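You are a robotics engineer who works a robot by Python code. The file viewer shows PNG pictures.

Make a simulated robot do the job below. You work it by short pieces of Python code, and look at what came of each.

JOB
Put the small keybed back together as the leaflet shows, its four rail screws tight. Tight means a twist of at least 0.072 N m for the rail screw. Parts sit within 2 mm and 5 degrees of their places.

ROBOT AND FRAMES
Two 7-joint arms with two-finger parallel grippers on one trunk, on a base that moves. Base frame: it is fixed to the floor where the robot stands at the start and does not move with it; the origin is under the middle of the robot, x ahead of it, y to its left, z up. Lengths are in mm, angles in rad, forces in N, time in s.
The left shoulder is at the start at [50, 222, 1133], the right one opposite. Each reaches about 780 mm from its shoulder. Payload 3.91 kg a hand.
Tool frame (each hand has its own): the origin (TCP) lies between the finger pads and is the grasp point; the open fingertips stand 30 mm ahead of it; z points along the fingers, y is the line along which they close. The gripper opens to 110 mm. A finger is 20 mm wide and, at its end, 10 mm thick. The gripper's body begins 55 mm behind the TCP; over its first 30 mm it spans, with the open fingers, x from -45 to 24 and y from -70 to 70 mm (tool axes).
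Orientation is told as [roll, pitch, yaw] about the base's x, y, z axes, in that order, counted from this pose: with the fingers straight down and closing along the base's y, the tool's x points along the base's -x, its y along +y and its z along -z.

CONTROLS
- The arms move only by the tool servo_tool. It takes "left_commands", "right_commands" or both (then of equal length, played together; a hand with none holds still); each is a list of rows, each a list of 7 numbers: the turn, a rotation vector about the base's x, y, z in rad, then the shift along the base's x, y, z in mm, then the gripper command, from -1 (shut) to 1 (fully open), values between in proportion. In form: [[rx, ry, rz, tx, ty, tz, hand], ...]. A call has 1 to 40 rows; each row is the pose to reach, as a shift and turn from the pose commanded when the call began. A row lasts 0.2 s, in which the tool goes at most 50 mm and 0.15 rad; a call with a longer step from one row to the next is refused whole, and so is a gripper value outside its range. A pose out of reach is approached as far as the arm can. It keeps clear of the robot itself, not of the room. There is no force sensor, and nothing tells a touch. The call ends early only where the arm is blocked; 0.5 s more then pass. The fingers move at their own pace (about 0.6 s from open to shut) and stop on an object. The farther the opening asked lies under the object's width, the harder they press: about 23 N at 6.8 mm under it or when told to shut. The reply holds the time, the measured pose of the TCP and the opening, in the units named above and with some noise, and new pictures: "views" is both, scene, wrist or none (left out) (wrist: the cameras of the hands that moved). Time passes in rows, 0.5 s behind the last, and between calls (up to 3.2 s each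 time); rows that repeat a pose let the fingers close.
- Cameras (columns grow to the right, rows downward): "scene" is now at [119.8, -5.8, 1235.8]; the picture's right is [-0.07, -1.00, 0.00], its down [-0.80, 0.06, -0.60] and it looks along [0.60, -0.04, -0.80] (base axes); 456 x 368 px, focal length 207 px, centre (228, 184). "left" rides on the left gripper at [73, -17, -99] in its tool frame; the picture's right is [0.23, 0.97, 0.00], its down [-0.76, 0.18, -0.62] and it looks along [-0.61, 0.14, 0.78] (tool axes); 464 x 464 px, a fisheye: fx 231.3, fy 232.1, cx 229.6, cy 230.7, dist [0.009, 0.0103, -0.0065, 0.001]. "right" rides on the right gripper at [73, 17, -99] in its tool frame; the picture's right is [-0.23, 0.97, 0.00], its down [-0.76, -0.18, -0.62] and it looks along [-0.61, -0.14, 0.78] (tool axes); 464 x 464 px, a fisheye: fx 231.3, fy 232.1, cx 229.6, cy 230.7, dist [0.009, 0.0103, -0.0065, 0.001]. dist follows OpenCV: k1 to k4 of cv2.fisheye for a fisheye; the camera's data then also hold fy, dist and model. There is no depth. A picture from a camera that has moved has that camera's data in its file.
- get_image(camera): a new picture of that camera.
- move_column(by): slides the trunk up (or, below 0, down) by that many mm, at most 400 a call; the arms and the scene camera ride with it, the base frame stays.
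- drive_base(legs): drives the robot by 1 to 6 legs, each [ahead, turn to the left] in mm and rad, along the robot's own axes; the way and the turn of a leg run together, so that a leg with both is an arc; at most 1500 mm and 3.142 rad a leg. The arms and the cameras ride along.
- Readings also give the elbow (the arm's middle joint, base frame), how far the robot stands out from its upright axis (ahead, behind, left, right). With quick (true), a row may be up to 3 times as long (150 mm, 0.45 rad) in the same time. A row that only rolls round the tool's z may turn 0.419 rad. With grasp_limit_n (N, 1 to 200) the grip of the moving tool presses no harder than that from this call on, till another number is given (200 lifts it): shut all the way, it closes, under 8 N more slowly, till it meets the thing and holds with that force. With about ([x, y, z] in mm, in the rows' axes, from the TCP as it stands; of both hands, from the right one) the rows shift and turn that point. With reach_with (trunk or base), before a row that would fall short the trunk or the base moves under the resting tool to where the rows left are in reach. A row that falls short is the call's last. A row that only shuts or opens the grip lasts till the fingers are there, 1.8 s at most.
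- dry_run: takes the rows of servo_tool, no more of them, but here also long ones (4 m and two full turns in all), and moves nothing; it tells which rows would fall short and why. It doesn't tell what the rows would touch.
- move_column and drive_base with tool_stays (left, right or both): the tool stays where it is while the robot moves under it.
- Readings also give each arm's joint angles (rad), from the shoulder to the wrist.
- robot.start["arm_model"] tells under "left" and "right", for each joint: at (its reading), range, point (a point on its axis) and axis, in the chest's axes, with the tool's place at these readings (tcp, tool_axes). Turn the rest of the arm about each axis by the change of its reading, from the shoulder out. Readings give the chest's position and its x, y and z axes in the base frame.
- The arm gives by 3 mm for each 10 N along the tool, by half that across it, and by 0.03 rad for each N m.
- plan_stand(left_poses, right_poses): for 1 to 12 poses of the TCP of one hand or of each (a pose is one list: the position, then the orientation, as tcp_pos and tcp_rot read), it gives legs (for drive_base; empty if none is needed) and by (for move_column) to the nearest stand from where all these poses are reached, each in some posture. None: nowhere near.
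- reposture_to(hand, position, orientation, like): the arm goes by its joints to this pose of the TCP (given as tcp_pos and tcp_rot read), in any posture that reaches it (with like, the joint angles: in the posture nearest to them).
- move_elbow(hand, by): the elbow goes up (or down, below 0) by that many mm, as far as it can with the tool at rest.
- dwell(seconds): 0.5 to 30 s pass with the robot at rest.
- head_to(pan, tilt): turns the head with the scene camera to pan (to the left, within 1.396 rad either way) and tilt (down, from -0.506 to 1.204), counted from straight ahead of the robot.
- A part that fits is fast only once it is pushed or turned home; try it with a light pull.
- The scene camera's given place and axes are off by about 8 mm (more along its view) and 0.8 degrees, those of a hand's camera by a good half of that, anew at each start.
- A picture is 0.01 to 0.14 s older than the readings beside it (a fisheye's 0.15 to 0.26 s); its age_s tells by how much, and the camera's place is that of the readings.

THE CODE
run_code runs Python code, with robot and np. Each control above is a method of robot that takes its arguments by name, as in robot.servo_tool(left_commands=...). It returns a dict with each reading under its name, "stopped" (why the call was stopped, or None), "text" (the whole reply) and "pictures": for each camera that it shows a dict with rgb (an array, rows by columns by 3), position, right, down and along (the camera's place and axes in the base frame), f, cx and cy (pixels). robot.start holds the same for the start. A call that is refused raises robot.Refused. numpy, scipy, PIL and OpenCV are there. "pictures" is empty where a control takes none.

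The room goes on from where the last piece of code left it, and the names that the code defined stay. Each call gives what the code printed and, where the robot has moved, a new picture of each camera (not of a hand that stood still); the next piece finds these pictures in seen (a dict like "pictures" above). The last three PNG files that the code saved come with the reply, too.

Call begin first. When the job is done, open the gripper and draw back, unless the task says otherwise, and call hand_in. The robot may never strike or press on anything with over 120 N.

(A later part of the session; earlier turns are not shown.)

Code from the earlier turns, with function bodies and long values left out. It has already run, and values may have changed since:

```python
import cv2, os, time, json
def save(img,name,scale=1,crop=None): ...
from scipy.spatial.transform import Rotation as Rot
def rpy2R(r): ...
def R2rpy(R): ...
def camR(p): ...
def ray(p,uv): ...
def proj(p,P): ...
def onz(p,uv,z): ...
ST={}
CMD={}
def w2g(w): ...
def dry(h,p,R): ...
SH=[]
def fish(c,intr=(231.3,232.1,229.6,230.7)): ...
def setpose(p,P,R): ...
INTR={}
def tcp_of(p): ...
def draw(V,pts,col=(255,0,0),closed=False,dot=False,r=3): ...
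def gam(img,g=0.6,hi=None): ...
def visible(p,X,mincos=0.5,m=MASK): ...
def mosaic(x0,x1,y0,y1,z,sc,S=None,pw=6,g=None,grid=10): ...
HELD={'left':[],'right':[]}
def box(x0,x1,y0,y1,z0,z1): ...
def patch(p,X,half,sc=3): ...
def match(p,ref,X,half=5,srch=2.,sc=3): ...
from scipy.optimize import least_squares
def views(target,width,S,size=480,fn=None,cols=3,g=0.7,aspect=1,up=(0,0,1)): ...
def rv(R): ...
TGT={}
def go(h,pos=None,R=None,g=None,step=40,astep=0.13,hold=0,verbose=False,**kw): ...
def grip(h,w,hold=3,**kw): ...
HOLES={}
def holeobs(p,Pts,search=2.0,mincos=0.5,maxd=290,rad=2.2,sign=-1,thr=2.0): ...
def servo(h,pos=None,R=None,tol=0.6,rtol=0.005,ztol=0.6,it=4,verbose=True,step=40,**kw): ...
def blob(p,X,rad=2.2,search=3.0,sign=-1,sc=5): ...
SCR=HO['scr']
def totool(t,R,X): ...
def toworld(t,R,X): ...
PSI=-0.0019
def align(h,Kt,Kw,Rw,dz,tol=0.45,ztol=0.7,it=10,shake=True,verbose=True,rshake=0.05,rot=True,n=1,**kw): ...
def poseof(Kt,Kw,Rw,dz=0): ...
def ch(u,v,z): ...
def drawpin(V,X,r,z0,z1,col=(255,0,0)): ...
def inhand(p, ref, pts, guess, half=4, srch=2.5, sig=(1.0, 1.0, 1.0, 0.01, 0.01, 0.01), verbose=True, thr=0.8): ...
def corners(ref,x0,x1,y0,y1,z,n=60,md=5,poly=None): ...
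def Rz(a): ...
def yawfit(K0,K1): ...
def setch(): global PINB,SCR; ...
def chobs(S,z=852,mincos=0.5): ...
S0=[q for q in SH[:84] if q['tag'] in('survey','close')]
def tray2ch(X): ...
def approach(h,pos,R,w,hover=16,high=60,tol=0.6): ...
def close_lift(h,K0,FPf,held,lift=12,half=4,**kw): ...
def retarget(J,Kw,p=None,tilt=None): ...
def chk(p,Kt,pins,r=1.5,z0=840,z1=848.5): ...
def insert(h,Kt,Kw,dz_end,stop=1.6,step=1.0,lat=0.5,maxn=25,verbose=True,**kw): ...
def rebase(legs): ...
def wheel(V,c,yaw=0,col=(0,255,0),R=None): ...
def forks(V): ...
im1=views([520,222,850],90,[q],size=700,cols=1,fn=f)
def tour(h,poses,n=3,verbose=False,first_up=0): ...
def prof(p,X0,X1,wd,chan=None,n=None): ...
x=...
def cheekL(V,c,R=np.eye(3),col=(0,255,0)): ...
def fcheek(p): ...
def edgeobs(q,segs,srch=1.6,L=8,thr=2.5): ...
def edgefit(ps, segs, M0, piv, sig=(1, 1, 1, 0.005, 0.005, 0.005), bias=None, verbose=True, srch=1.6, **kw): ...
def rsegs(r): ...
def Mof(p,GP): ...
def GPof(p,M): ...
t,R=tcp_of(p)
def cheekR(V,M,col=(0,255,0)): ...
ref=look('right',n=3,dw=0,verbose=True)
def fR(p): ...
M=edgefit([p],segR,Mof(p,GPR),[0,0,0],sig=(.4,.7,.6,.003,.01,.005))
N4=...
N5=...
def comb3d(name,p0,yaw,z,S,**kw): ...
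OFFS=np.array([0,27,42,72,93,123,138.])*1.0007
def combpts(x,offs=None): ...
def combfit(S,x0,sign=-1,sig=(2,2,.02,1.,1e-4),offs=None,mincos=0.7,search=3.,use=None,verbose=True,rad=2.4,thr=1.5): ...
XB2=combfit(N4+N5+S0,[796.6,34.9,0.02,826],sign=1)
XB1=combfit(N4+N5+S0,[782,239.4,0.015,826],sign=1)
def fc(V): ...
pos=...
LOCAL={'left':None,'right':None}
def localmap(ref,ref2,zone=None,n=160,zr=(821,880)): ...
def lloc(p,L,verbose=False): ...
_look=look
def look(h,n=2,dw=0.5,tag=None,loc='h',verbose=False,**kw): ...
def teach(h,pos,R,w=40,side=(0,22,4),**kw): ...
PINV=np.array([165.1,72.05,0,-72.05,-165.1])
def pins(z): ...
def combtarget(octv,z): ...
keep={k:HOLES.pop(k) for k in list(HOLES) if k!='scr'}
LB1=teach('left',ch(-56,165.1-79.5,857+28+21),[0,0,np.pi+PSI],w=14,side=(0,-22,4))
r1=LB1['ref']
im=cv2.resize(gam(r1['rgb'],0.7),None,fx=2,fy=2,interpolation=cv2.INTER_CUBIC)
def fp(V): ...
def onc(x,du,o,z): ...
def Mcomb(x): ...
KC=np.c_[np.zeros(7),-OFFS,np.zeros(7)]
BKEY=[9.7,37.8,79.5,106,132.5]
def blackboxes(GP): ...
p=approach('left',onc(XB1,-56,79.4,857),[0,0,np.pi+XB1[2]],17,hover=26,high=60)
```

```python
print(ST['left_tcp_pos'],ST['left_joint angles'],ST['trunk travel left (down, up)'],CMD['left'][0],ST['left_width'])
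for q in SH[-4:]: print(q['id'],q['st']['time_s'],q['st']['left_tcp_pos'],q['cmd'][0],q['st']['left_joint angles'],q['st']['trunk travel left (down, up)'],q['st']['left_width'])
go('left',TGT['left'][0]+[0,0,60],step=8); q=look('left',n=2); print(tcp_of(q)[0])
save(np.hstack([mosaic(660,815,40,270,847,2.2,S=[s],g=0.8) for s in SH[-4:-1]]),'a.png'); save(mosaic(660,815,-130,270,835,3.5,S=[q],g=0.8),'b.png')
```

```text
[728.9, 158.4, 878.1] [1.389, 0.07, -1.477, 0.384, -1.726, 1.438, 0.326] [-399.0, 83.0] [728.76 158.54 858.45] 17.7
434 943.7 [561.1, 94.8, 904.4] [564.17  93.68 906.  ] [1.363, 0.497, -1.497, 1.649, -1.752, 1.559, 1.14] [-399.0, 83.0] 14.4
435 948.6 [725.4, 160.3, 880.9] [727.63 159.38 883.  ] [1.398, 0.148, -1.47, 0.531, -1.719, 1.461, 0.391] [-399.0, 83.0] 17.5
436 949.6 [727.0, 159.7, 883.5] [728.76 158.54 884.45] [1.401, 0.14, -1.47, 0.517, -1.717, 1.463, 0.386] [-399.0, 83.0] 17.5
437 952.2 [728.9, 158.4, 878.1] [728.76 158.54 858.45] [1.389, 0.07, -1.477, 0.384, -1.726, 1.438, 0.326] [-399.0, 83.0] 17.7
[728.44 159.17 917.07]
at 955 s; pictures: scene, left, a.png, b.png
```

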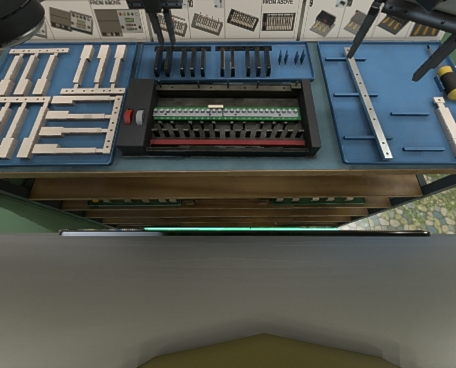

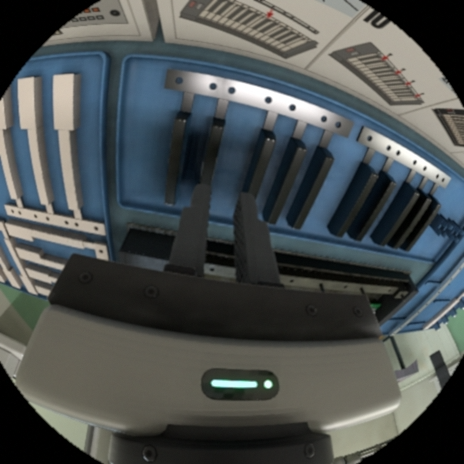

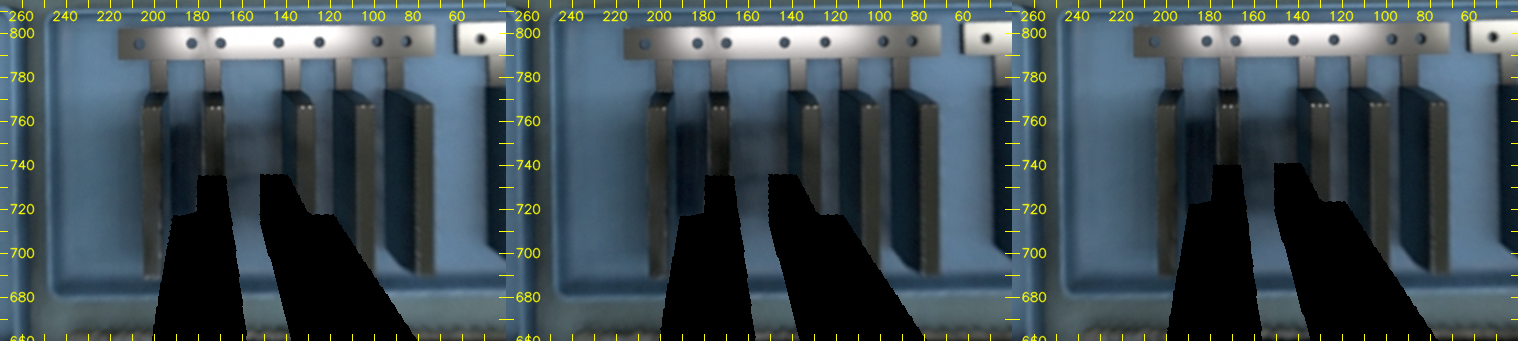

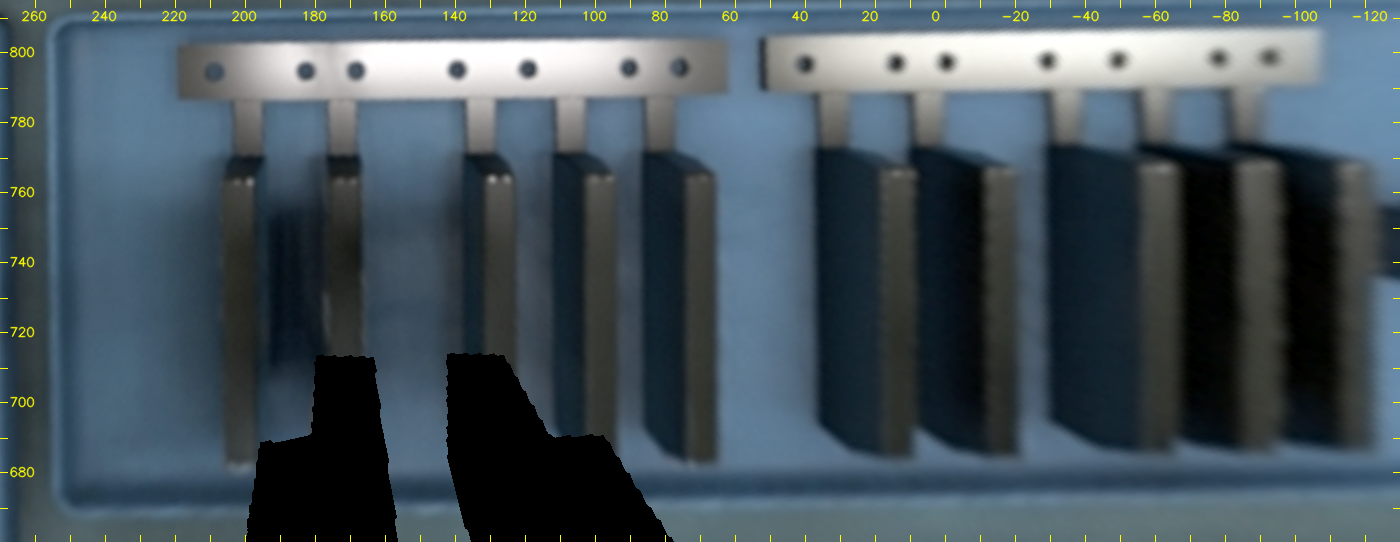

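```python
ims=[]
for s in N4[-3:]+N5+[SH[433]]:
    im=mosaic(665,815,40,260,840,1.6,S=[s],g=0.8,grid=20) if abs(s['position'][1]-150)<300 else np.zeros((240,352,3),np.uint8)
    cv2.putText(im,str(s['id']),(150,230),0,0.7,(255,0,255),2); ims.append(im); h=s['name']
    print(s['id'],s['st']['time_s'],s['st'][h+'_tcp_pos'],np.round(s['st'][h+'_tcp_rot'],2).tolist(),np.round(s['st'][h+'_joint angles'],2).tolist())
ims=ims[1:13]
save(np.vstack([np.hstack(ims[i:i+4]) for i in(0,4,8)]),'a.png')
```

```text
421 902.6 [641.0, -49.6, 917.1] [-0.0, -0.35, -3.14] [1.36, -0.04, -1.22, 0.56, -1.79, 1.87, 0.6]
422 908.4 [701.5, -50.2, 925.3] [-0.0, -0.0, -0.0] [1.42, 0.01, -1.36, 0.65, -1.83, 1.58, -2.51]
423 910.6 [750.5, -49.7, 905.6] [-0.01, -0.7, -0.0] [1.33, 0.24, -1.55, 1.19, -2.41, 1.1, -1.98]
424 914.5 [596.9, 250.8, 957.3] [-0.0, 0.0, 1.57] [1.4, 0.83, -1.36, 1.6, -1.68, 1.65, -0.83]
425 916.2 [648.2, 110.8, 929.3] [-0.0, 0.0, 1.57] [1.4, 0.37, -1.41, 1.23, -1.76, 1.61, -0.73]
426 917.5 [716.8, 110.8, 921.9] [0.0, 0.0, 1.57] [1.44, 0.09, -1.42, 0.61, -1.76, 1.55, -1.07]
427 919.3 [728.4, 232.4, 925.9] [0.0, 0.0, 1.57] [1.45, 0.31, -1.41, 0.61, -1.74, 1.55, -1.28]
428 922.3 [749.3, 170.9, 920.5] [0.0, 0.5, 2.88] [1.3, 0.51, -1.32, 1.19, -2.03, 1.12, 0.42]
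429 924.3 [649.4, 131.4, 924.9] [-0.0, 0.01, 3.14] [1.35, 0.41, -1.34, 1.25, -1.82, 1.64, 0.8]
430 925.8 [639.0, 110.1, 915.0] [0.0, -0.35, 3.14] [1.37, 0.16, -1.34, 0.76, -1.65, 1.85, 0.6]
431 931.7 [719.4, 171.8, 924.6] [0.0, 0.0, 0.0] [1.46, 0.24, -1.48, 0.7, -1.69, 1.54, -2.7]
432 933.7 [748.2, 171.3, 906.2] [0.0, -0.7, 0.0] [1.36, 0.55, -1.59, 1.36, -2.32, 0.98, -2.09]
433 942.1 [563.0, 72.3, 907.7] [0.0, -0.0, 3.14] [1.37, 0.43, -1.5, 1.61, -1.75, 1.57, 1.17]
at 955 s; pictures: a.png
```

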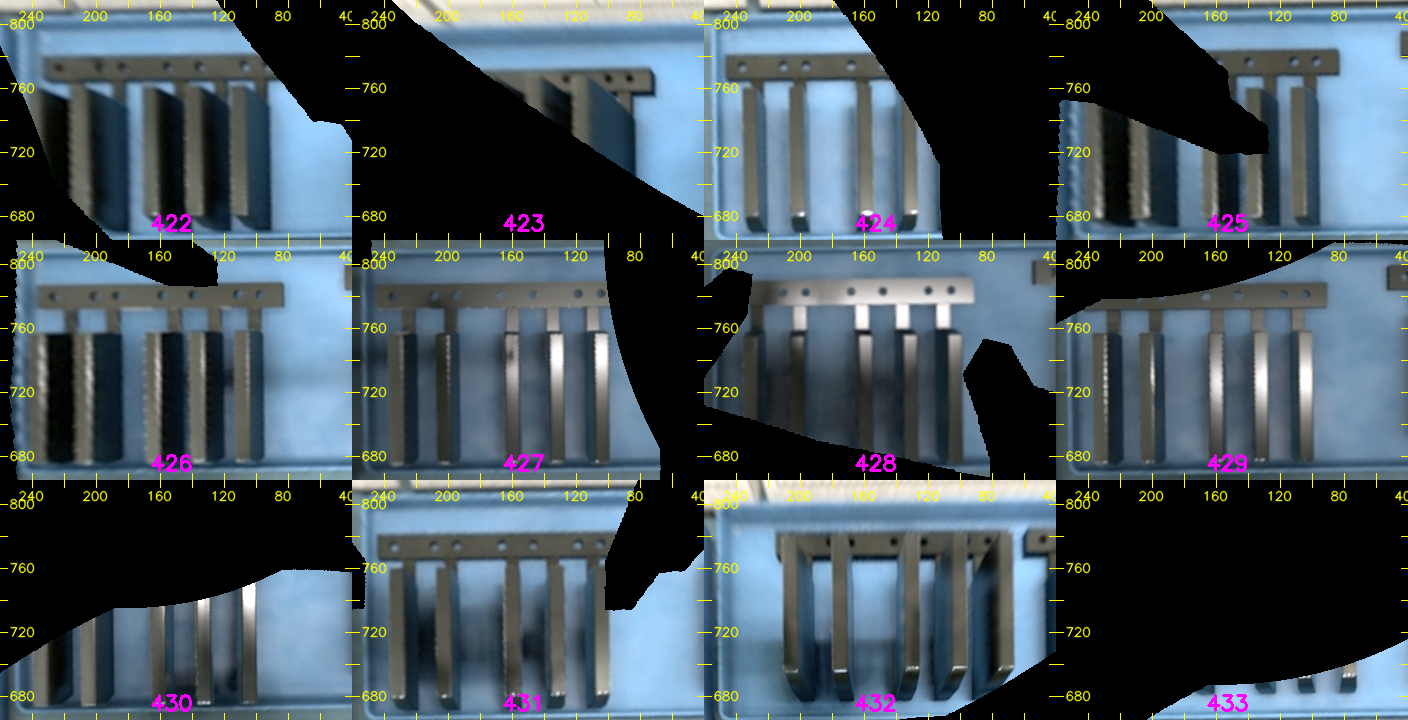

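```python
def guarded(h,pos,dstep=5,lagmax=2.5,tol=0.6):
    pos=np.array(pos,float); z=TGT[h][0][2]
    while z>pos[2]+1e-6:
        z=max(pos[2],z-dstep); go(h,[pos[0],pos[1],z],step=2.5,hold=1)
        lag=ST[h+'_tcp_pos'][2]-z
        if lag>lagmax+1:
            p=look(h,n=1,dw=0.5); lag=tcp_of(p)[0][2]-z
            if lag>lagmax: go(h,[pos[0],pos[1],z+lag+8],step=4); raise RuntimeError('touch at z=%.1f'%(z+lag))
    return servo(h,tol=tol,it=2,ztol=0.55)
q=SH[-1]; XB1=combfit([q,SH[436],SH[435]],[793.8,210.7,0.008,826],sign=1,sig=(2,2,.02,.3,1e-4))
x=combfit([q,SH[436]],XB2,sign=-1,sig=(2,2,.02,.3,1e-4),mincos=0.5); print(XB2)
PB=0.2
def keypose(x,du,o,ztip,pitch,flip=True):
    R=rpy2R([0,pitch if flip else -pitch,x[2]+(np.pi if flip else 0)]); return onc(x,du,o,ztip)-30*R[:,2],R
pos,R=keypose(XB1,-54,79.4,829,PB); print(pos,dry('left',pos,R))
keep={k:HOLES.pop(k) for k in list(HOLES) if k!='scr'}
tp,tR=keypose([*ch(0,165.1,0)[:2],PSI],-54,79.4,829+28+21,PB)
go('left',[640,130,955],tR); LB1=teach('left',tp,tR,w=14,side=(0,-22,4)); HOLES.update(keep)
go('left',pos+[0,0,70],R,g=w2g(17)); p=servo('left',pos+[0,0,26],R,step=15); p=look('left',n=3,dw=0)
x=combfit([p],XB1,sign=1,sig=(2,2,.01,.3,1e-4))
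def fcomb(M,r=2.5):
    def f(V):
        for X in KC@M[0].T+M[1]: draw(V,X+r*np.c_[np.cos(np.linspace(0,6.29,20)),np.sin(np.linspace(0,6.29,20)),np.zeros(20)],(255,0,0))
    return f
save(views([770,135,835],170,[p],size=720,cols=1,fn=fcomb(Mcomb(x))),'a.png')
```

```text
Traceback (most recent call last):
  File "code93", line 11, in <module>
    q=SH[-1]; XB1=combfit([q,SH[436],SH[435]],[793.8,210.7,0.008,826],sign=1,sig=(2,2,.02,.3,1e-4))
                  ~~~~~~~^^^^^^^^^^^^^^^^^^^^^^^^^^^^^^^^^^^^^^^^^^^^^^^^^^^^^^^^^^^^^^^^^^^^^^^^^^
  File "code88", line 17, in combfit
    x=least_squares(lambda x:np.r_[(rs(x)*w[:,None]).ravel()/0.2,(x-x0)/np.array(sig)],x,x_scale=[1,1,.01,1,.01]).x; en=np.linalg.norm(rs(x),axis=1); w=1/np.sqrt(1+(en/max(.35,0.6**k))**4)
                                                                                                                        ~~~~~~~~~~~~~~^^^^^^^^^^^^^^
numpy.exceptions.AxisError: axis 1 is out of bounds for array of dimension 1
at 955 s; pictures: none, as the robot has not moved
```

```python
def holeobs(p,Pts,search=2.0,mincos=0.5,maxd=290,rad=2.2,sign=-1,thr=2.0):
    out=[]
    for i,X in enumerate(Pts):
        if np.linalg.norm(X-p['position'])<maxd and all(visible(p,X+d,mincos) for d in([0,0,0],[4,0,0],[-4,0,0],[0,4,0],[0,-4,0])):
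            bs=[b for s in((-1,1) if sign==0 else (sign,)) for b in [blob(p,X,rad,search,s)] if b is not None and b[1]>thr and (sign!=0 or 1.6<b[2]<3.3)]
            if bs: out.append((i,max(bs,key=lambda b:b[1])[0]))
    return out
q=SH[-1]; XB1=combfit([q,SH[436],SH[435]],[793.8,210.7,0.008,827.5],sign=0,sig=(2,2,.02,.5,1e-4))
PB=0.2
def keypose(x,du,o,ztip,pitch,flip=True):
    R=rpy2R([0,pitch if flip else -pitch,x[2]+(np.pi if flip else 0)]); return onc(x,du,o,ztip)-30*R[:,2],R
pos,R=keypose(XB1,-54,79.4,829,PB); print(pos,dry('left',pos,R))
keep={k:HOLES.pop(k) for k in list(HOLES) if k!='scr'}
tp,tR=keypose([*ch(0,165.1,0)[:2],PSI],-54,79.4,829+28+21,PB)
go('left',[640,130,955],tR); LB1=teach('left',tp,tR,w=14,side=(0,-22,4)); HOLES.update(keep)
go('left',pos+[0,0,70],R,g=w2g(17)); p=servo('left',pos+[0,0,26],R,step=15); p=look('left',n=3,dw=0)
x=combfit([p],XB1,sign=0,sig=(2,2,.01,.3,1e-4))
def fcomb(M,r=2.5):
    def f(V):
        for X in KC@M[0].T+M[1]: draw(V,X+r*np.c_[np.cos(np.linspace(0,6.29,20)),np.sin(np.linspace(0,6.29,20)),np.zeros(20)],(255,0,0))
    return f
save(views([770,135,835],170,[p],size=720,cols=1,fn=fcomb(Mcomb(x))),'a.png')
```

```text
combfit n 17 med 0.24 hole0 [793.78 211.01] yaw 0.0106 z 827.92 slope 0.0000
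[734.67 130.98 858.4 ] every row is in reach
  hloc n 4 res [0.13 0.04 0.03 0.08] d [ 0.23  0.08 -0.38] [ 0.11 -0.14  0.22]
  hloc n 3 res [0.06 0.03 0.11] d [-0.01  0.45 -0.35] [ 0.05 -0.26 -0.06]
  local map 99 z [824.49 838.1  845.85 849.08 862.23]
  servo left 4 at [735.1  130.71 885.5 ] e [ 0.43 -0.27  1.09] [ 1.7 -3.2  0.4] n 1
  combfit n 5 med 0.02 hole0 [794.09 210.12] yaw 0.0107 z 827.98 slope 0.0000
at 969 s; pictures: scene, left, a.png
```

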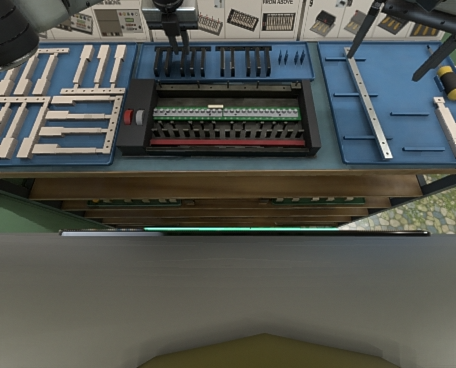

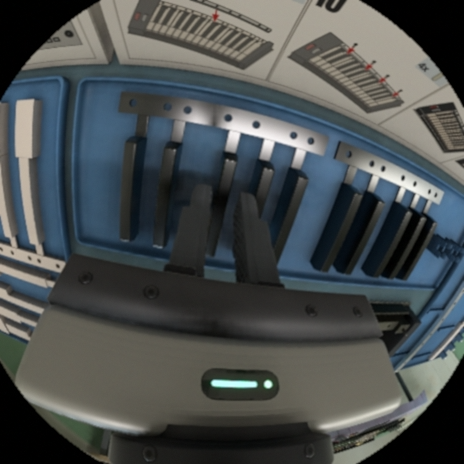

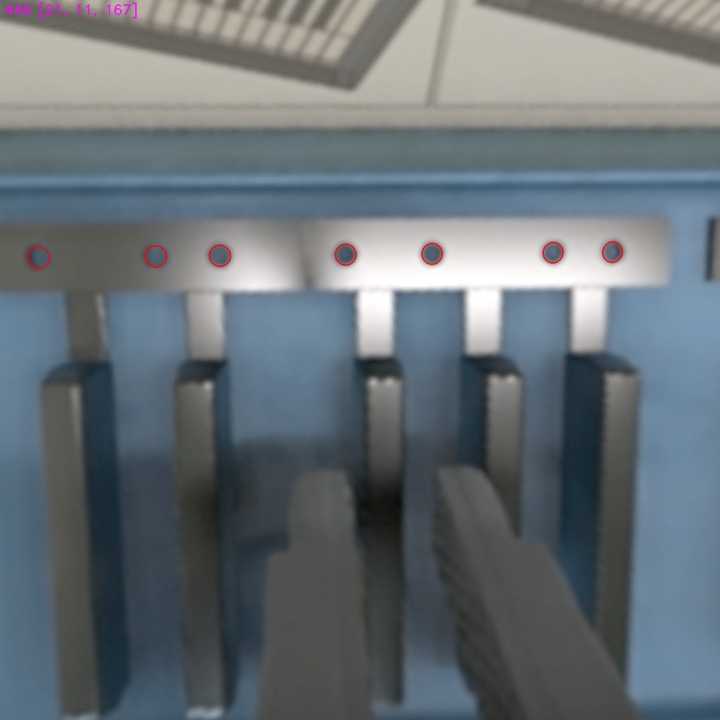

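```python
XB1=x; pos,R=keypose(XB1,-54,79.4,829,PB)
p=guarded('left',pos)
ref=look('left',n=3,dw=0); x=combfit([ref],XB1,sign=0,sig=(1,1,.003,.3,1e-4)); GPC=GPof(ref,Mcomb(x)); print(totool(*GPC,[[-54,-79.4,0]]))
im1=views([770,135,835],170,[ref],size=720,cols=1,fn=fcomb(Mcomb(x)))
grip('left',0,hold=4); go('left',TGT['left'][0]+[0,0,10],step=2); p=look('left',n=3,dw=1.0)
M=Mof(p,GPC); print('predicted',M[1],np.round(rv(M[0]),4).tolist()); x2=combfit([p],[*M[1][:2],rv(M[0])[2],M[1][2]],sign=0,sig=(2,1,.01,3,.01))
save(np.hstack([im1,views([770,135,845],170,[p],size=720,cols=1,fn=fcomb(M))]),'a.png')
```

```text
servo left 2 at [735.3  130.07 858.85] e [ 0.31 -0.01  0.45] [ 1.7 -2.6  0.8] n 2
  combfit n 5 med 0.04 hole0 [793.95 210.35] yaw 0.0109 z 827.88 slope 0.0000
[[-0.8  -0.2  31.45]]
  grip left asked 0 reads 10.4
predicted [794.68 210.9  836.67] [-0.0061, 0.0043, 0.0112]
  combfit n 7 med 0.03 hole0 [794.7  210.13] yaw 0.0106 z 837.05 slope 0.0020
at 980 s; pictures: scene, left, a.png
```

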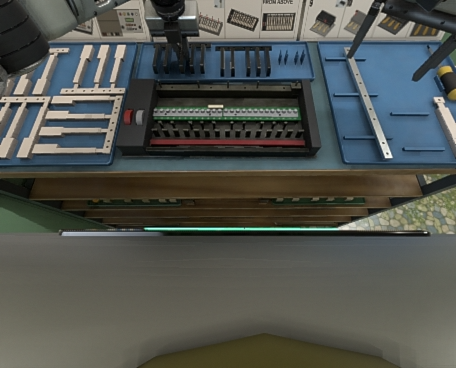

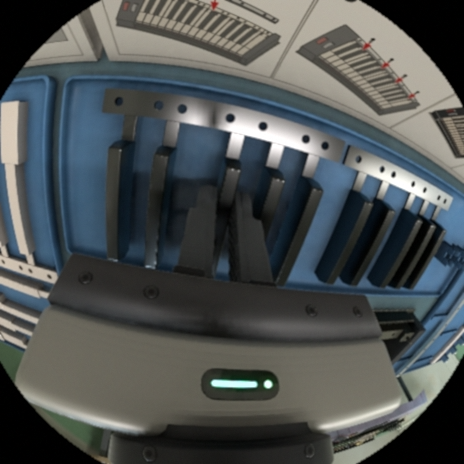

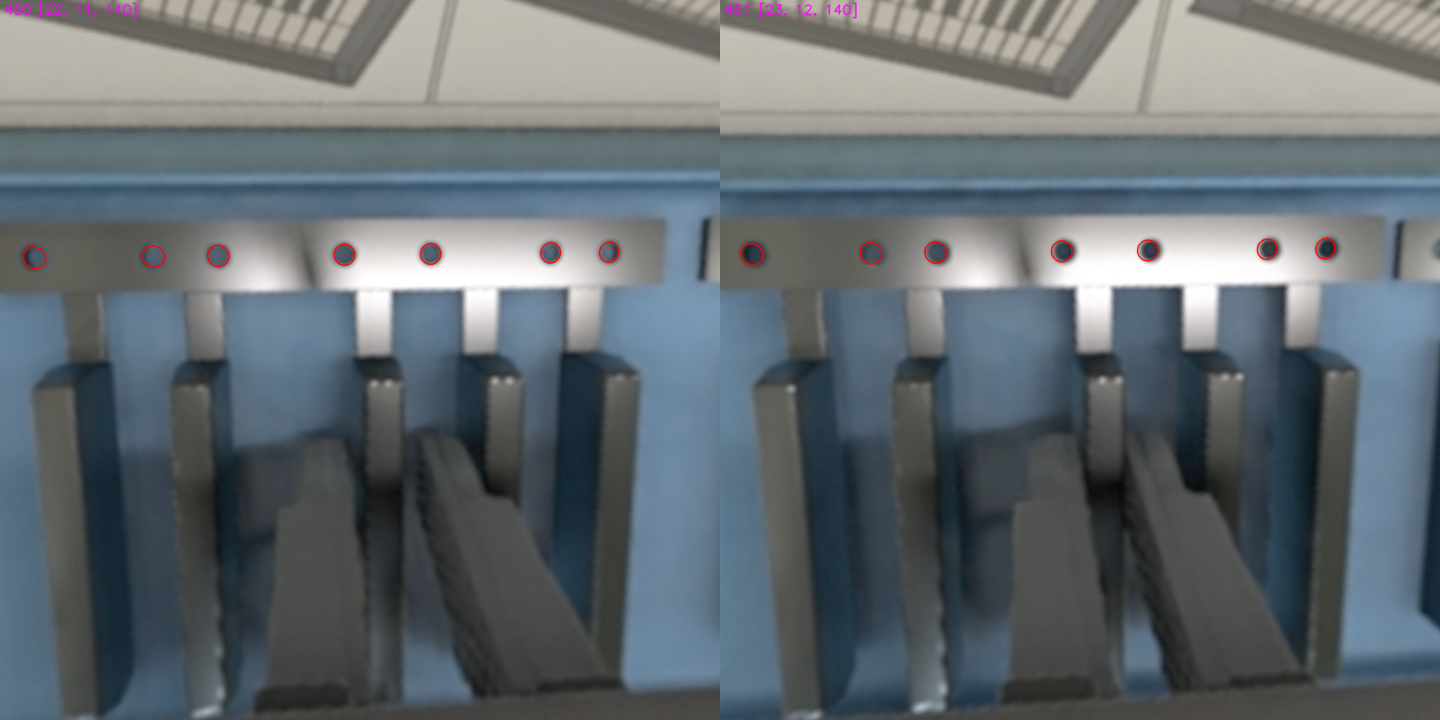

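```python
import inspect
GPC=GPof(p,Mcomb(x2)); Kt=totool(*GPC,KC); HELD['left']=blackboxes(GPC)
print(GPC[0], R2rpy(GPC[1])); print(LB1['tcp'])
Kw=combtarget(0,856); Rw=Rz(PSI)@GPC[1]
print(poseof(Kt,Kw,Rw,21), R2rpy(Rw))
save(gam(p['rgb'],0.7),'a.png',2)
```

```text
[-59.36 -78.79  31.18] [ 0.    0.2  -3.14]
[560.01  93.72 908.37]
[560.81  94.39 908.18] [0.   0.2  3.14]
at 980 s; pictures: a.png
```

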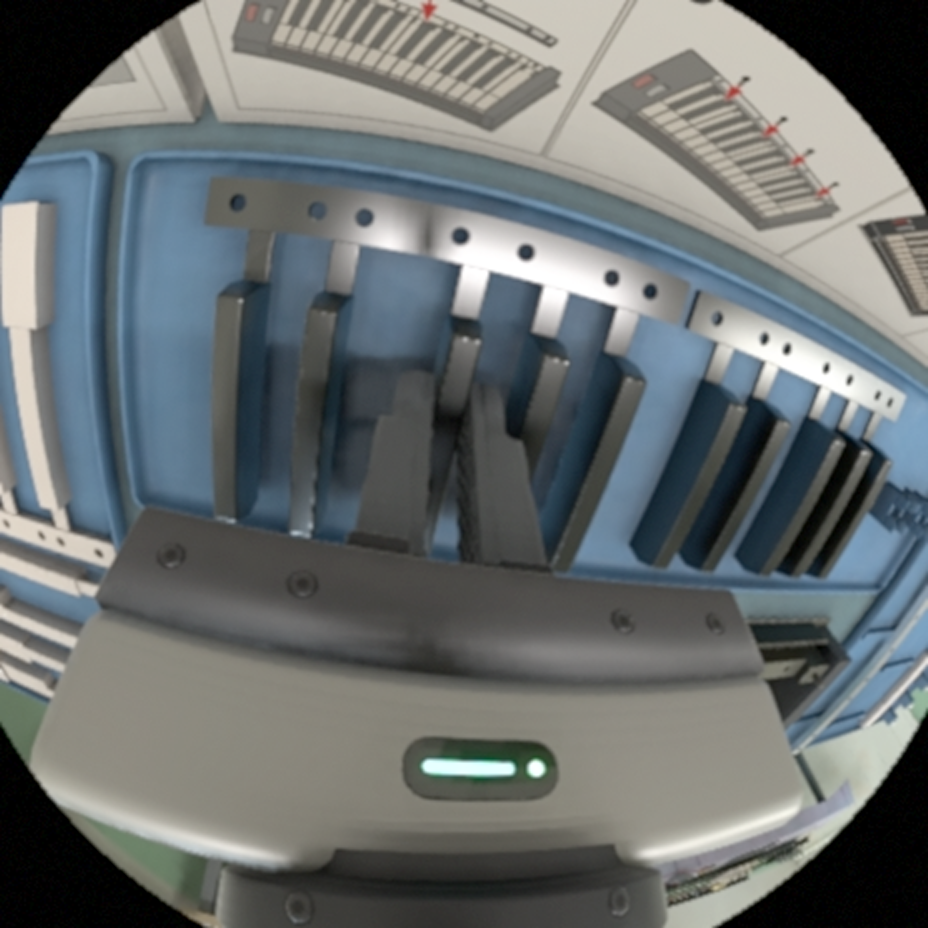

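```python
h='left'
go(h,TGT[h][0]+[0,0,70],step=12)
P_=poseof(Kt,Kw,Rw,52); go(h,P_,Rw,step=25,hold=1)
LOCAL[h]=LB1
go(h,poseof(Kt,Kw,Rw,24),Rw,step=8)
p=look(h,n=3,dw=0.7,verbose=True)
t,R=tcp_of(p); print((toworld(t,R,Kt)-Kw).round(2))
M=Mof(p,GPC)
def fn(V):
    fcomb(M)(V)
    for X in pins(871.5): drawpin(V,X,2,852,871.5,(0,255,0))
save(views(ch(0,96,870),230,[p],size=1300,cols=1,fn=fn,aspect=0.45),'a.png')
```

```text
lloc n 42 med 0.09 d [-0.1   0.42  0.36] [-0.12 -0.61  0.68] vs hloc [-0.1   0.42  0.36]
[[ 0.05  0.67 24.47]
 [ 0.15  0.67 24.5 ]
 [ 0.2   0.67 24.52]
 [ 0.3   0.67 24.56]
 [ 0.37  0.67 24.59]
 [ 0.47  0.67 24.63]
 [ 0.52  0.67 24.65]]
at 985 s; pictures: scene, left
```

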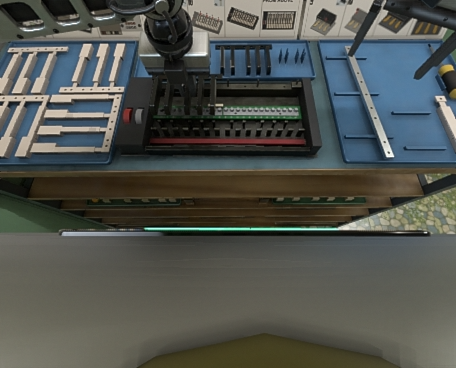

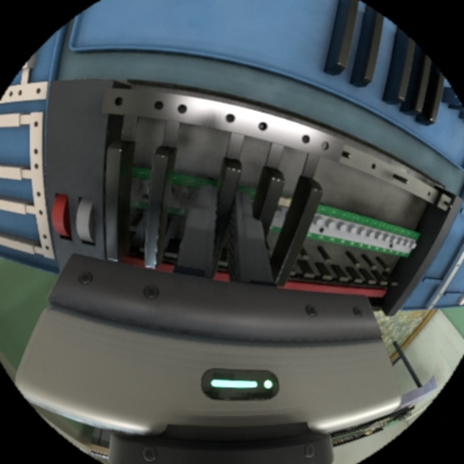

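```python
import os
print(os.getcwd(), os.path.getsize('a.png'))
img=views(ch(0,96,870),230,[p],size=1300,cols=1,fn=fn,aspect=0.45); print(img.shape)
save(img,'b1_hover.png')
```

```text
/workdir/runs/start0 1330135
(2888, 1300, 3)
at 985 s; pictures: none, as the robot has not moved
```

```python
go(h,poseof(Kt,Kw,Rw,21),Rw,step=3)
p=align(h,Kt,Kw,Rw,21,tol=0.45,it=8)
p=look(h,n=4,dw=0.5); M=Mof(p,GPC)
save(views(ch(0,96,870),230,[p],size=1300,cols=1,fn=fn,aspect=2.4),'b1_hover2.png')
```

```text
align 0 mean [0.26 0.62 0.29] lat 0.79 latr 0.24 zspread 0.17 er [-1.2  4.4  3.4] n (None, 44, 0.1)
  align 1 mean [0.3  0.58 0.43] lat 0.78 latr 0.24 zspread 0.17 er [-1.3  4.3  3.4] n (None, 44, 0.1)
  align 2 mean [-0.59  0.68 -0.51] lat 1.08 latr 0.25 zspread 0.19 er [-1.3  4.6  3.5] n (None, 42, 0.07)
  align 3 mean [ 0.49 -0.39 -0.51] lat 0.80 latr 0.22 zspread 0.18 er [-1.3  4.   3.1] n (None, 44, 0.12)
  align 4 mean [ 0.81 -0.17 -0.11] lat 1.04 latr 0.22 zspread 0.17 er [-1.2  3.8  3.1] n (None, 43, 0.09)
  align 5 mean [-0.02 -0.04  0.86] lat 0.27 latr 0.25 zspread 0.17 er [-1.2  4.3  3.5] n (None, 42, 0.1)
  align 6 mean [-1.05 -0.1  -0.38] lat 1.27 latr 0.22 zspread 0.18 er [-1.3  3.9  3.1] n (None, 42, 0.1)
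  align 7 mean [-0.05 -0.13 -0.64] lat 0.31 latr 0.24 zspread 0.20 er [-1.5  5.   3.4] n (None, 43, 0.07)
at 996 s; pictures: scene, left, b1_hover2.png
```

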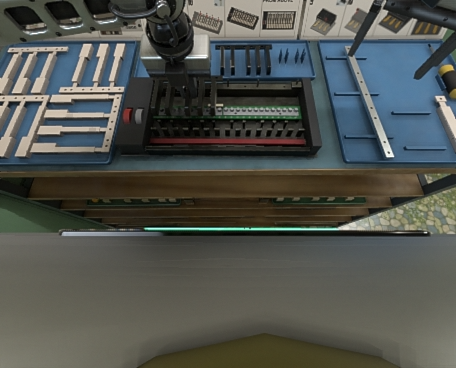

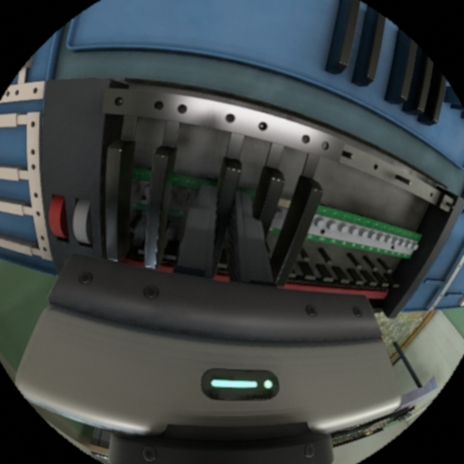

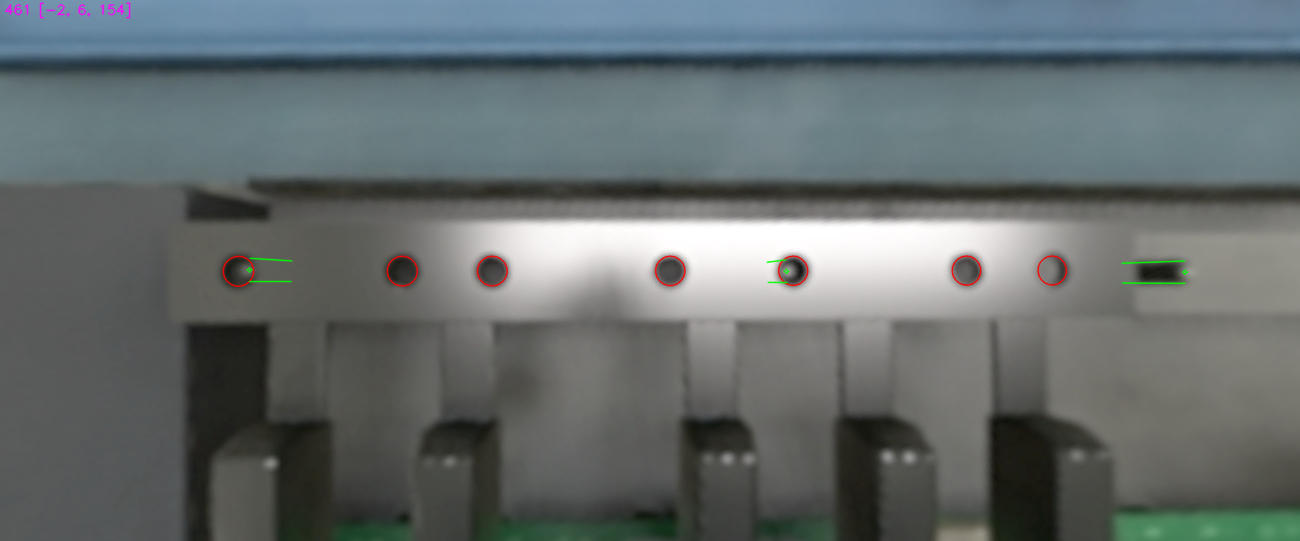

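```python
p=insert(h,Kt,Kw,12,stop=1.7,step=1.0,lat=0.45)
M=Mof(p,GPC)
save(views(ch(0,96,868),230,[p],size=1300,cols=1,fn=fn,aspect=2.4),'b1_ins1.png')
```

```text
ins [ 0.97 -0.13 20.27] lat 1.19 lag 0.56 er [-1.4  4.7  3.3] n (None, 42, 0.08)
  ins [-0.06 -0.14 18.95] lat 0.33 lag 0.24 er [-1.7  4.6  3.4] n (None, 43, 0.08)
  ins [-0.12 -0.11 17.72] lat 0.40 lag -0.00 er [-1.8  4.4  3.7] n (None, 44, 0.11)
  ins [-0.59 -0.47 18.04] lat 0.89 lag 1.20 er [-1.8  2.3  2.4] n (None, 43, 0.07)
  ins [-0.25 -0.2  16.23] lat 0.51 lag 0.54 er [-1.3  5.1  3.1] n (None, 45, 0.1)
  ins [ 0.51  0.12 14.97] lat 0.76 lag 0.24 er [-1.5  4.4  3.6] n (None, 44, 0.09)
  ins [ 0.42  0.03 13.67] lat 0.69 lag -0.05 er [-1.4  4.6  3.9] n (None, 44, 0.13)
  ins [ 0.54 -0.02 12.57] lat 0.76 lag -0.17 er [-1.6  4.1  3.3] n (None, 44, 0.13)
  ins [ 0.49 -0.05 11.26] lat 0.72 lag -0.50 er [-1.6  3.9  3.4] n (None, 40, 0.1)
  reached
at 1004 s; pictures: scene, left, b1_ins1.png
```

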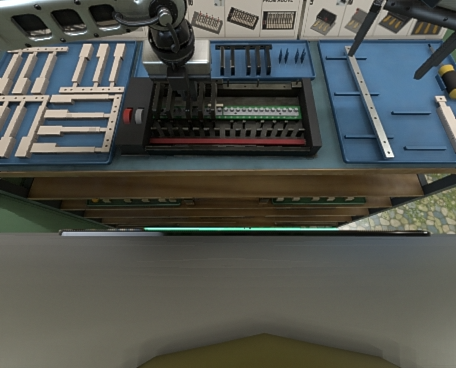

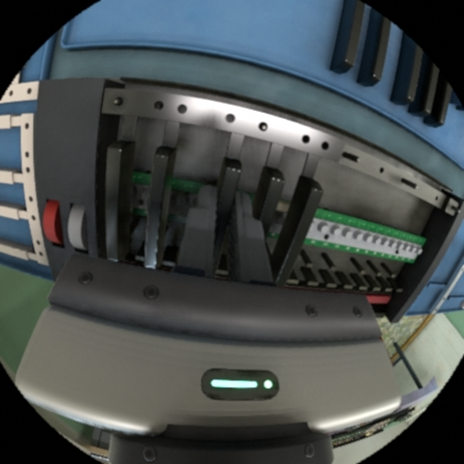

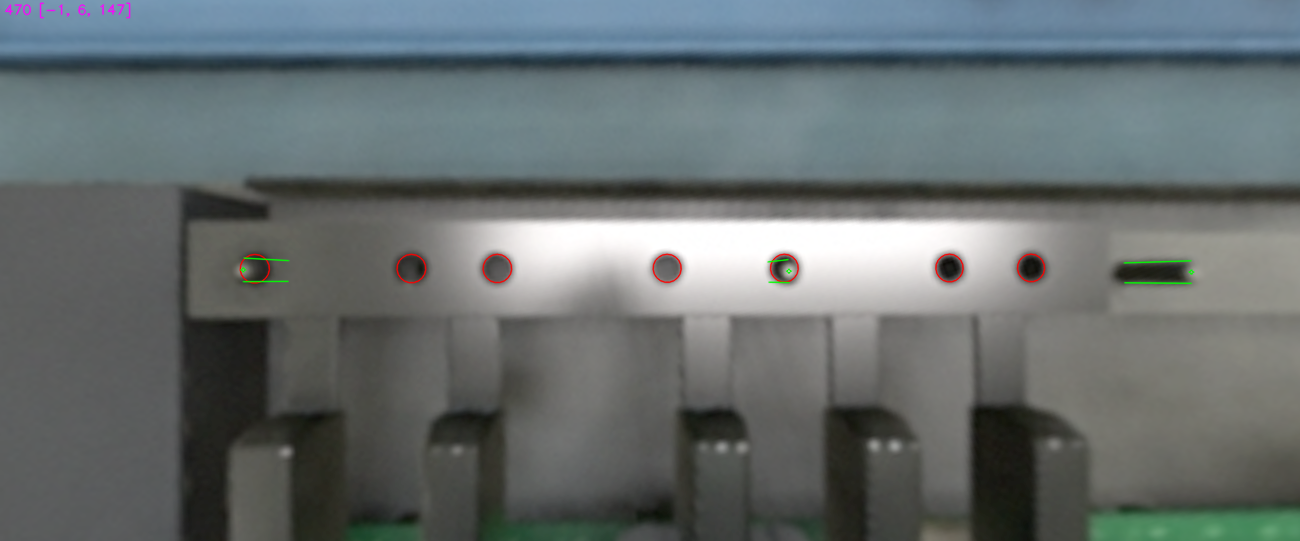

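```python
p=insert(h,Kt,Kw,-0.3,stop=1.7,step=1.0,lat=0.45)
M=Mof(p,GPC)
save(views(ch(0,96,858),230,[p],size=1300,cols=1,fn=fn,aspect=2.4),'b1_ins2.png')
```

```text
ins [-0.45 -0.19 11.08] lat 0.67 lag 0.35 er [-1.3  4.4  2.7] n (None, 40, 0.1)
  ins [-0.4   0.05  9.68] lat 0.64 lag -0.03 er [-1.4  4.7  3.3] n (None, 43, 0.12)
  ins [-0.32  0.16  9.57] lat 0.58 lag 0.85 er [-1.3  4.5  3.3] n (None, 40, 0.09)
  ins [-0.39  0.03  8.25] lat 0.62 lag 0.55 er [-1.2  4.8  3.3] n (None, 43, 0.14)
  ins [-0.36  0.1   7.06] lat 0.60 lag 0.31 er [-2.1  4.1  3.2] n (None, 43, 0.12)
  ins [-0.72 -0.26  6.27] lat 0.81 lag 0.33 er [-0.3  1.1 -0.6] n (None, 42, 0.11)
  ins [-0.61 -0.06  4.76] lat 0.72 lag -0.01 er [-1.1  3.7  1.5] n (None, 43, 0.14)
  ins [ 0.37 -0.03  4.27] lat 0.59 lag 0.60 er [-2.   5.2  3.2] n (None, 42, 0.15)
  ins [ 0.38 -0.06  2.94] lat 0.58 lag 0.25 er [-1.6  4.9  2.9] n (None, 44, 0.16)
  ins [ 0.38 -0.01  1.7 ] lat 0.59 lag 0.02 er [-2.1  5.1  3.1] n (None, 44, 0.17)
  ins [0.27 0.02 0.5 ] lat 0.52 lag -0.18 er [-1.8  5.1  3.7] n (None, 44, 0.18)
  ins [ 0.55 -0.19 -0.18] lat 0.75 lag 0.09 er [-0.7  4.5  2.5] n (None, 45, 0.18)
  reached
at 1016 s; pictures: scene, left, b1_ins2.png
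```

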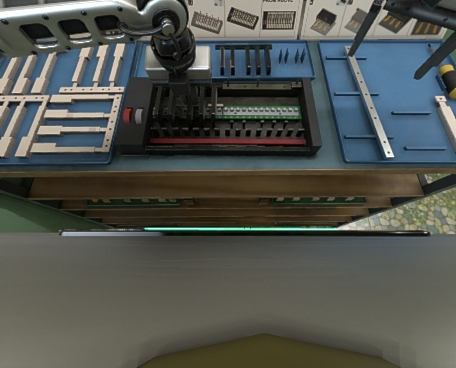

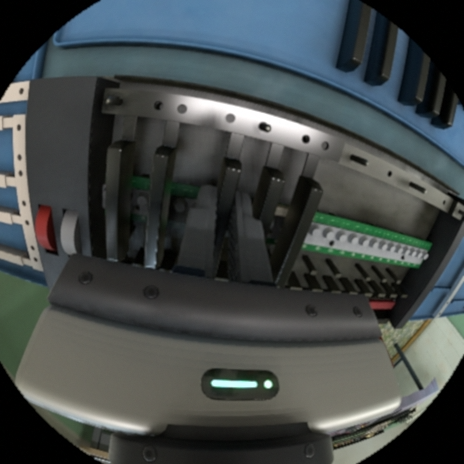

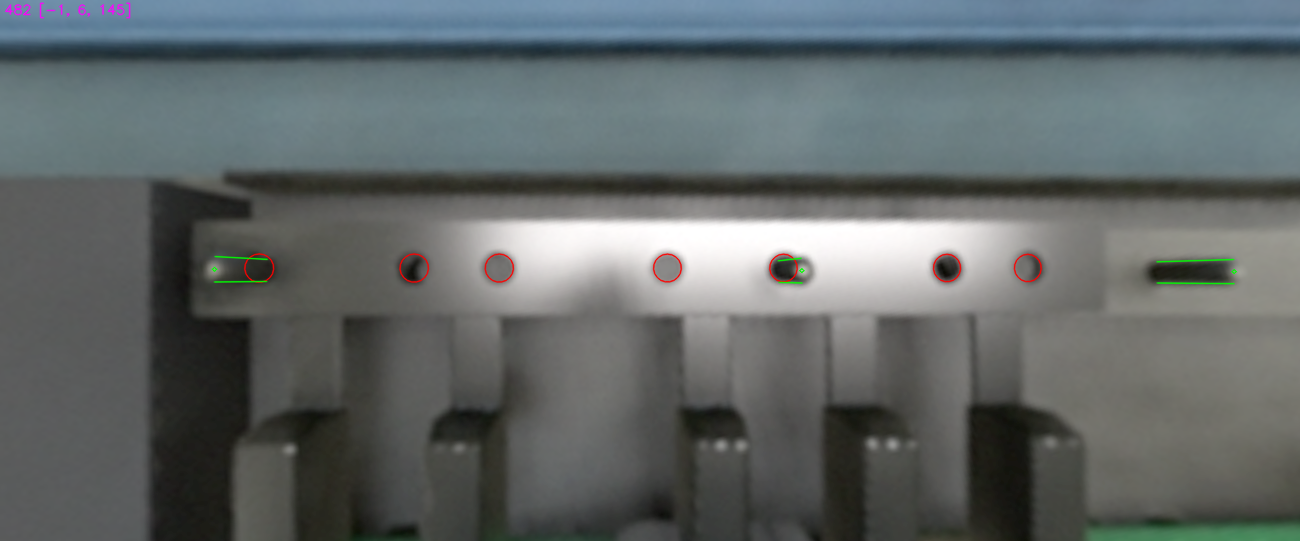

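```python
p=insert(h,Kt,Kw,-1.5,stop=1.0,step=1.0,lat=0.45,maxn=2)
grip(h,16.5,hold=5)
q=look(h,n=2,dw=0.5)
go(h,TGT[h][0]+[0,0,25],step=3); HELD[h]=[]
q1=look(h,n=3,dw=0.6,verbose=True)
LOCAL[h]=None
Mt=Mcomb([Kw[0][0],Kw[0][1],PSI,856,0])
def fn2(V):
    fcomb(Mt)(V)
    for X in pins(871.5): drawpin(V,X,2,856,871.5,(0,255,0))
save(views(ch(0,96,858),230,[q,q1],size=1300,cols=1,fn=fn2,aspect=2.8),'b1_rel.png')
```

```text
ins [ 0.63 -0.08 -0.18] lat 0.81 lag 0.85 er [-1.3  0.3  2.6] n (None, 44, 0.18)
  ins [ 0.61 -0.11 -0.2 ] lat 0.80 lag 1.83 er [-1.4  0.3  2.7] n (None, 44, 0.17)
  resistance
  grip left asked 16.5 reads 16.0
  lloc n 69 med 0.13 d [ 0.02  0.19 -0.67] [ 0.11 -0.18 -0.82] vs hloc [ 0.02  0.19 -0.67]
at 1023 s; pictures: scene, left, b1_rel.png
```

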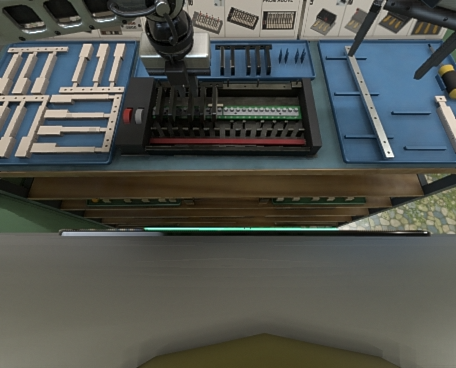

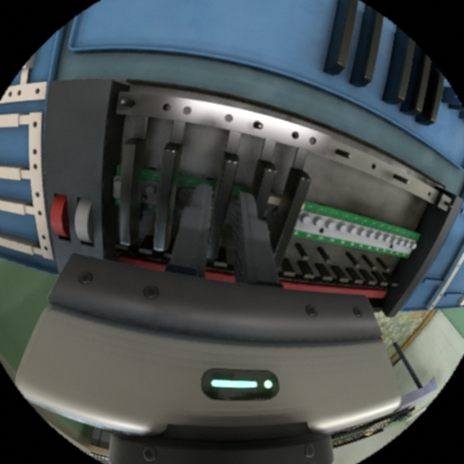

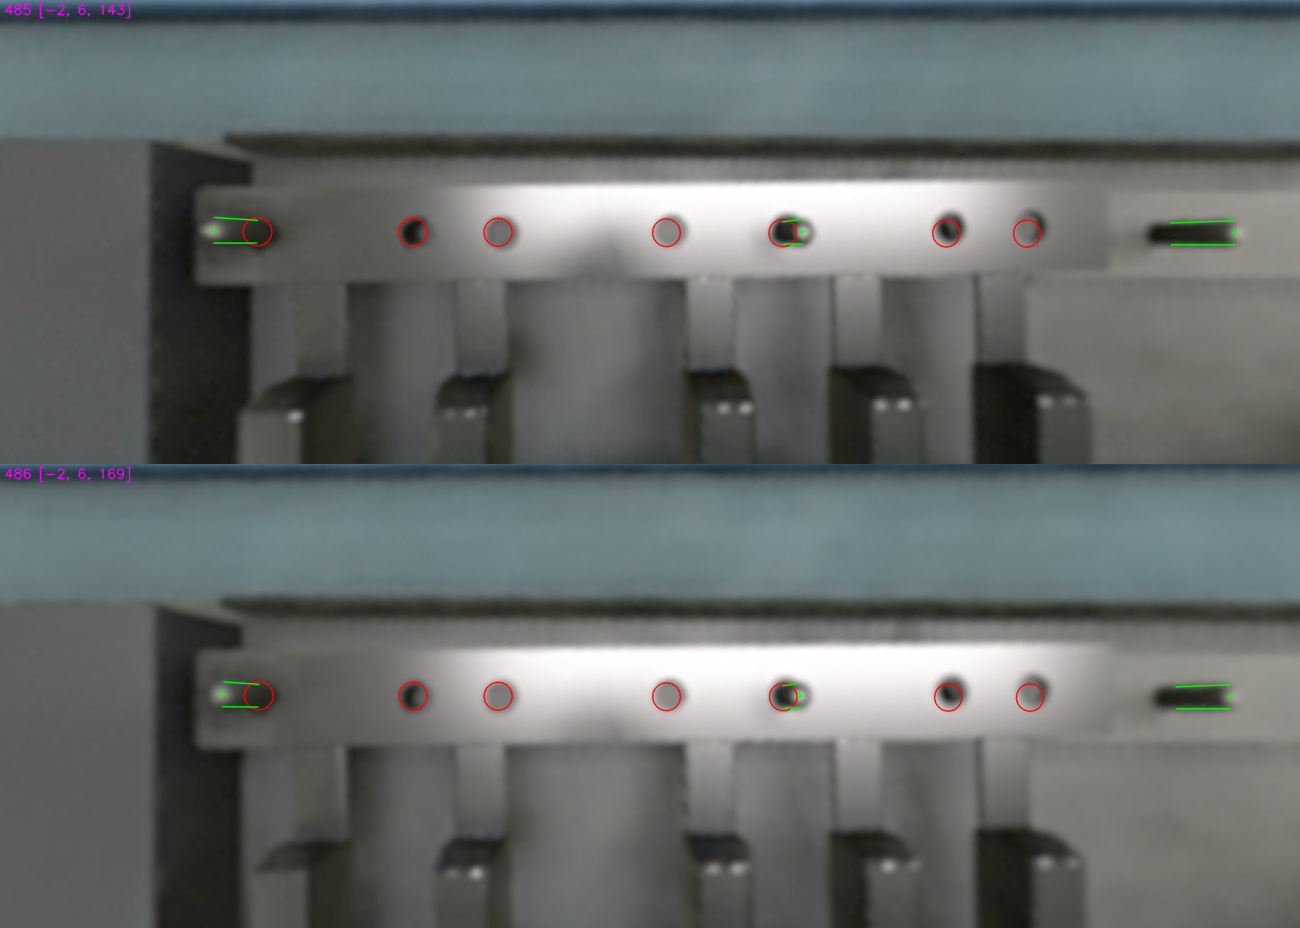

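```python
go(h,TGT[h][0]+[0,0,50],step=15)
HOLES['scr']=SCR[2:]   # left two are now under the comb
S=tour(h,[([570,60,945],[0,0,np.pi*1.5]),([560,-20,940],[0,0.3,np.pi*1.5]) ],n=3,verbose=True)
for q in S: print(q['position'],q['along'])
def fk_(V):
    fn2(V)
    for o in BKEY:
        draw(V,[ch(-24,165.1-o,875),ch(-105,165.1-o,875)],(0,255,255))
save(views(ch(-50,40,860),170,S,size=700,cols=2,fn=fk_,aspect=1.2),'b1_side.png'); print(BKEY)
```

```text
[ 555.05  138.48 1047.04] [ 0.15 -0.61 -0.78]
[ 543.03   24.85 1061.55] [ 0.16 -0.35 -0.92]
[9.7, 37.8, 79.5, 106, 132.5]
at 1029 s; pictures: scene, left, b1_side.png
```

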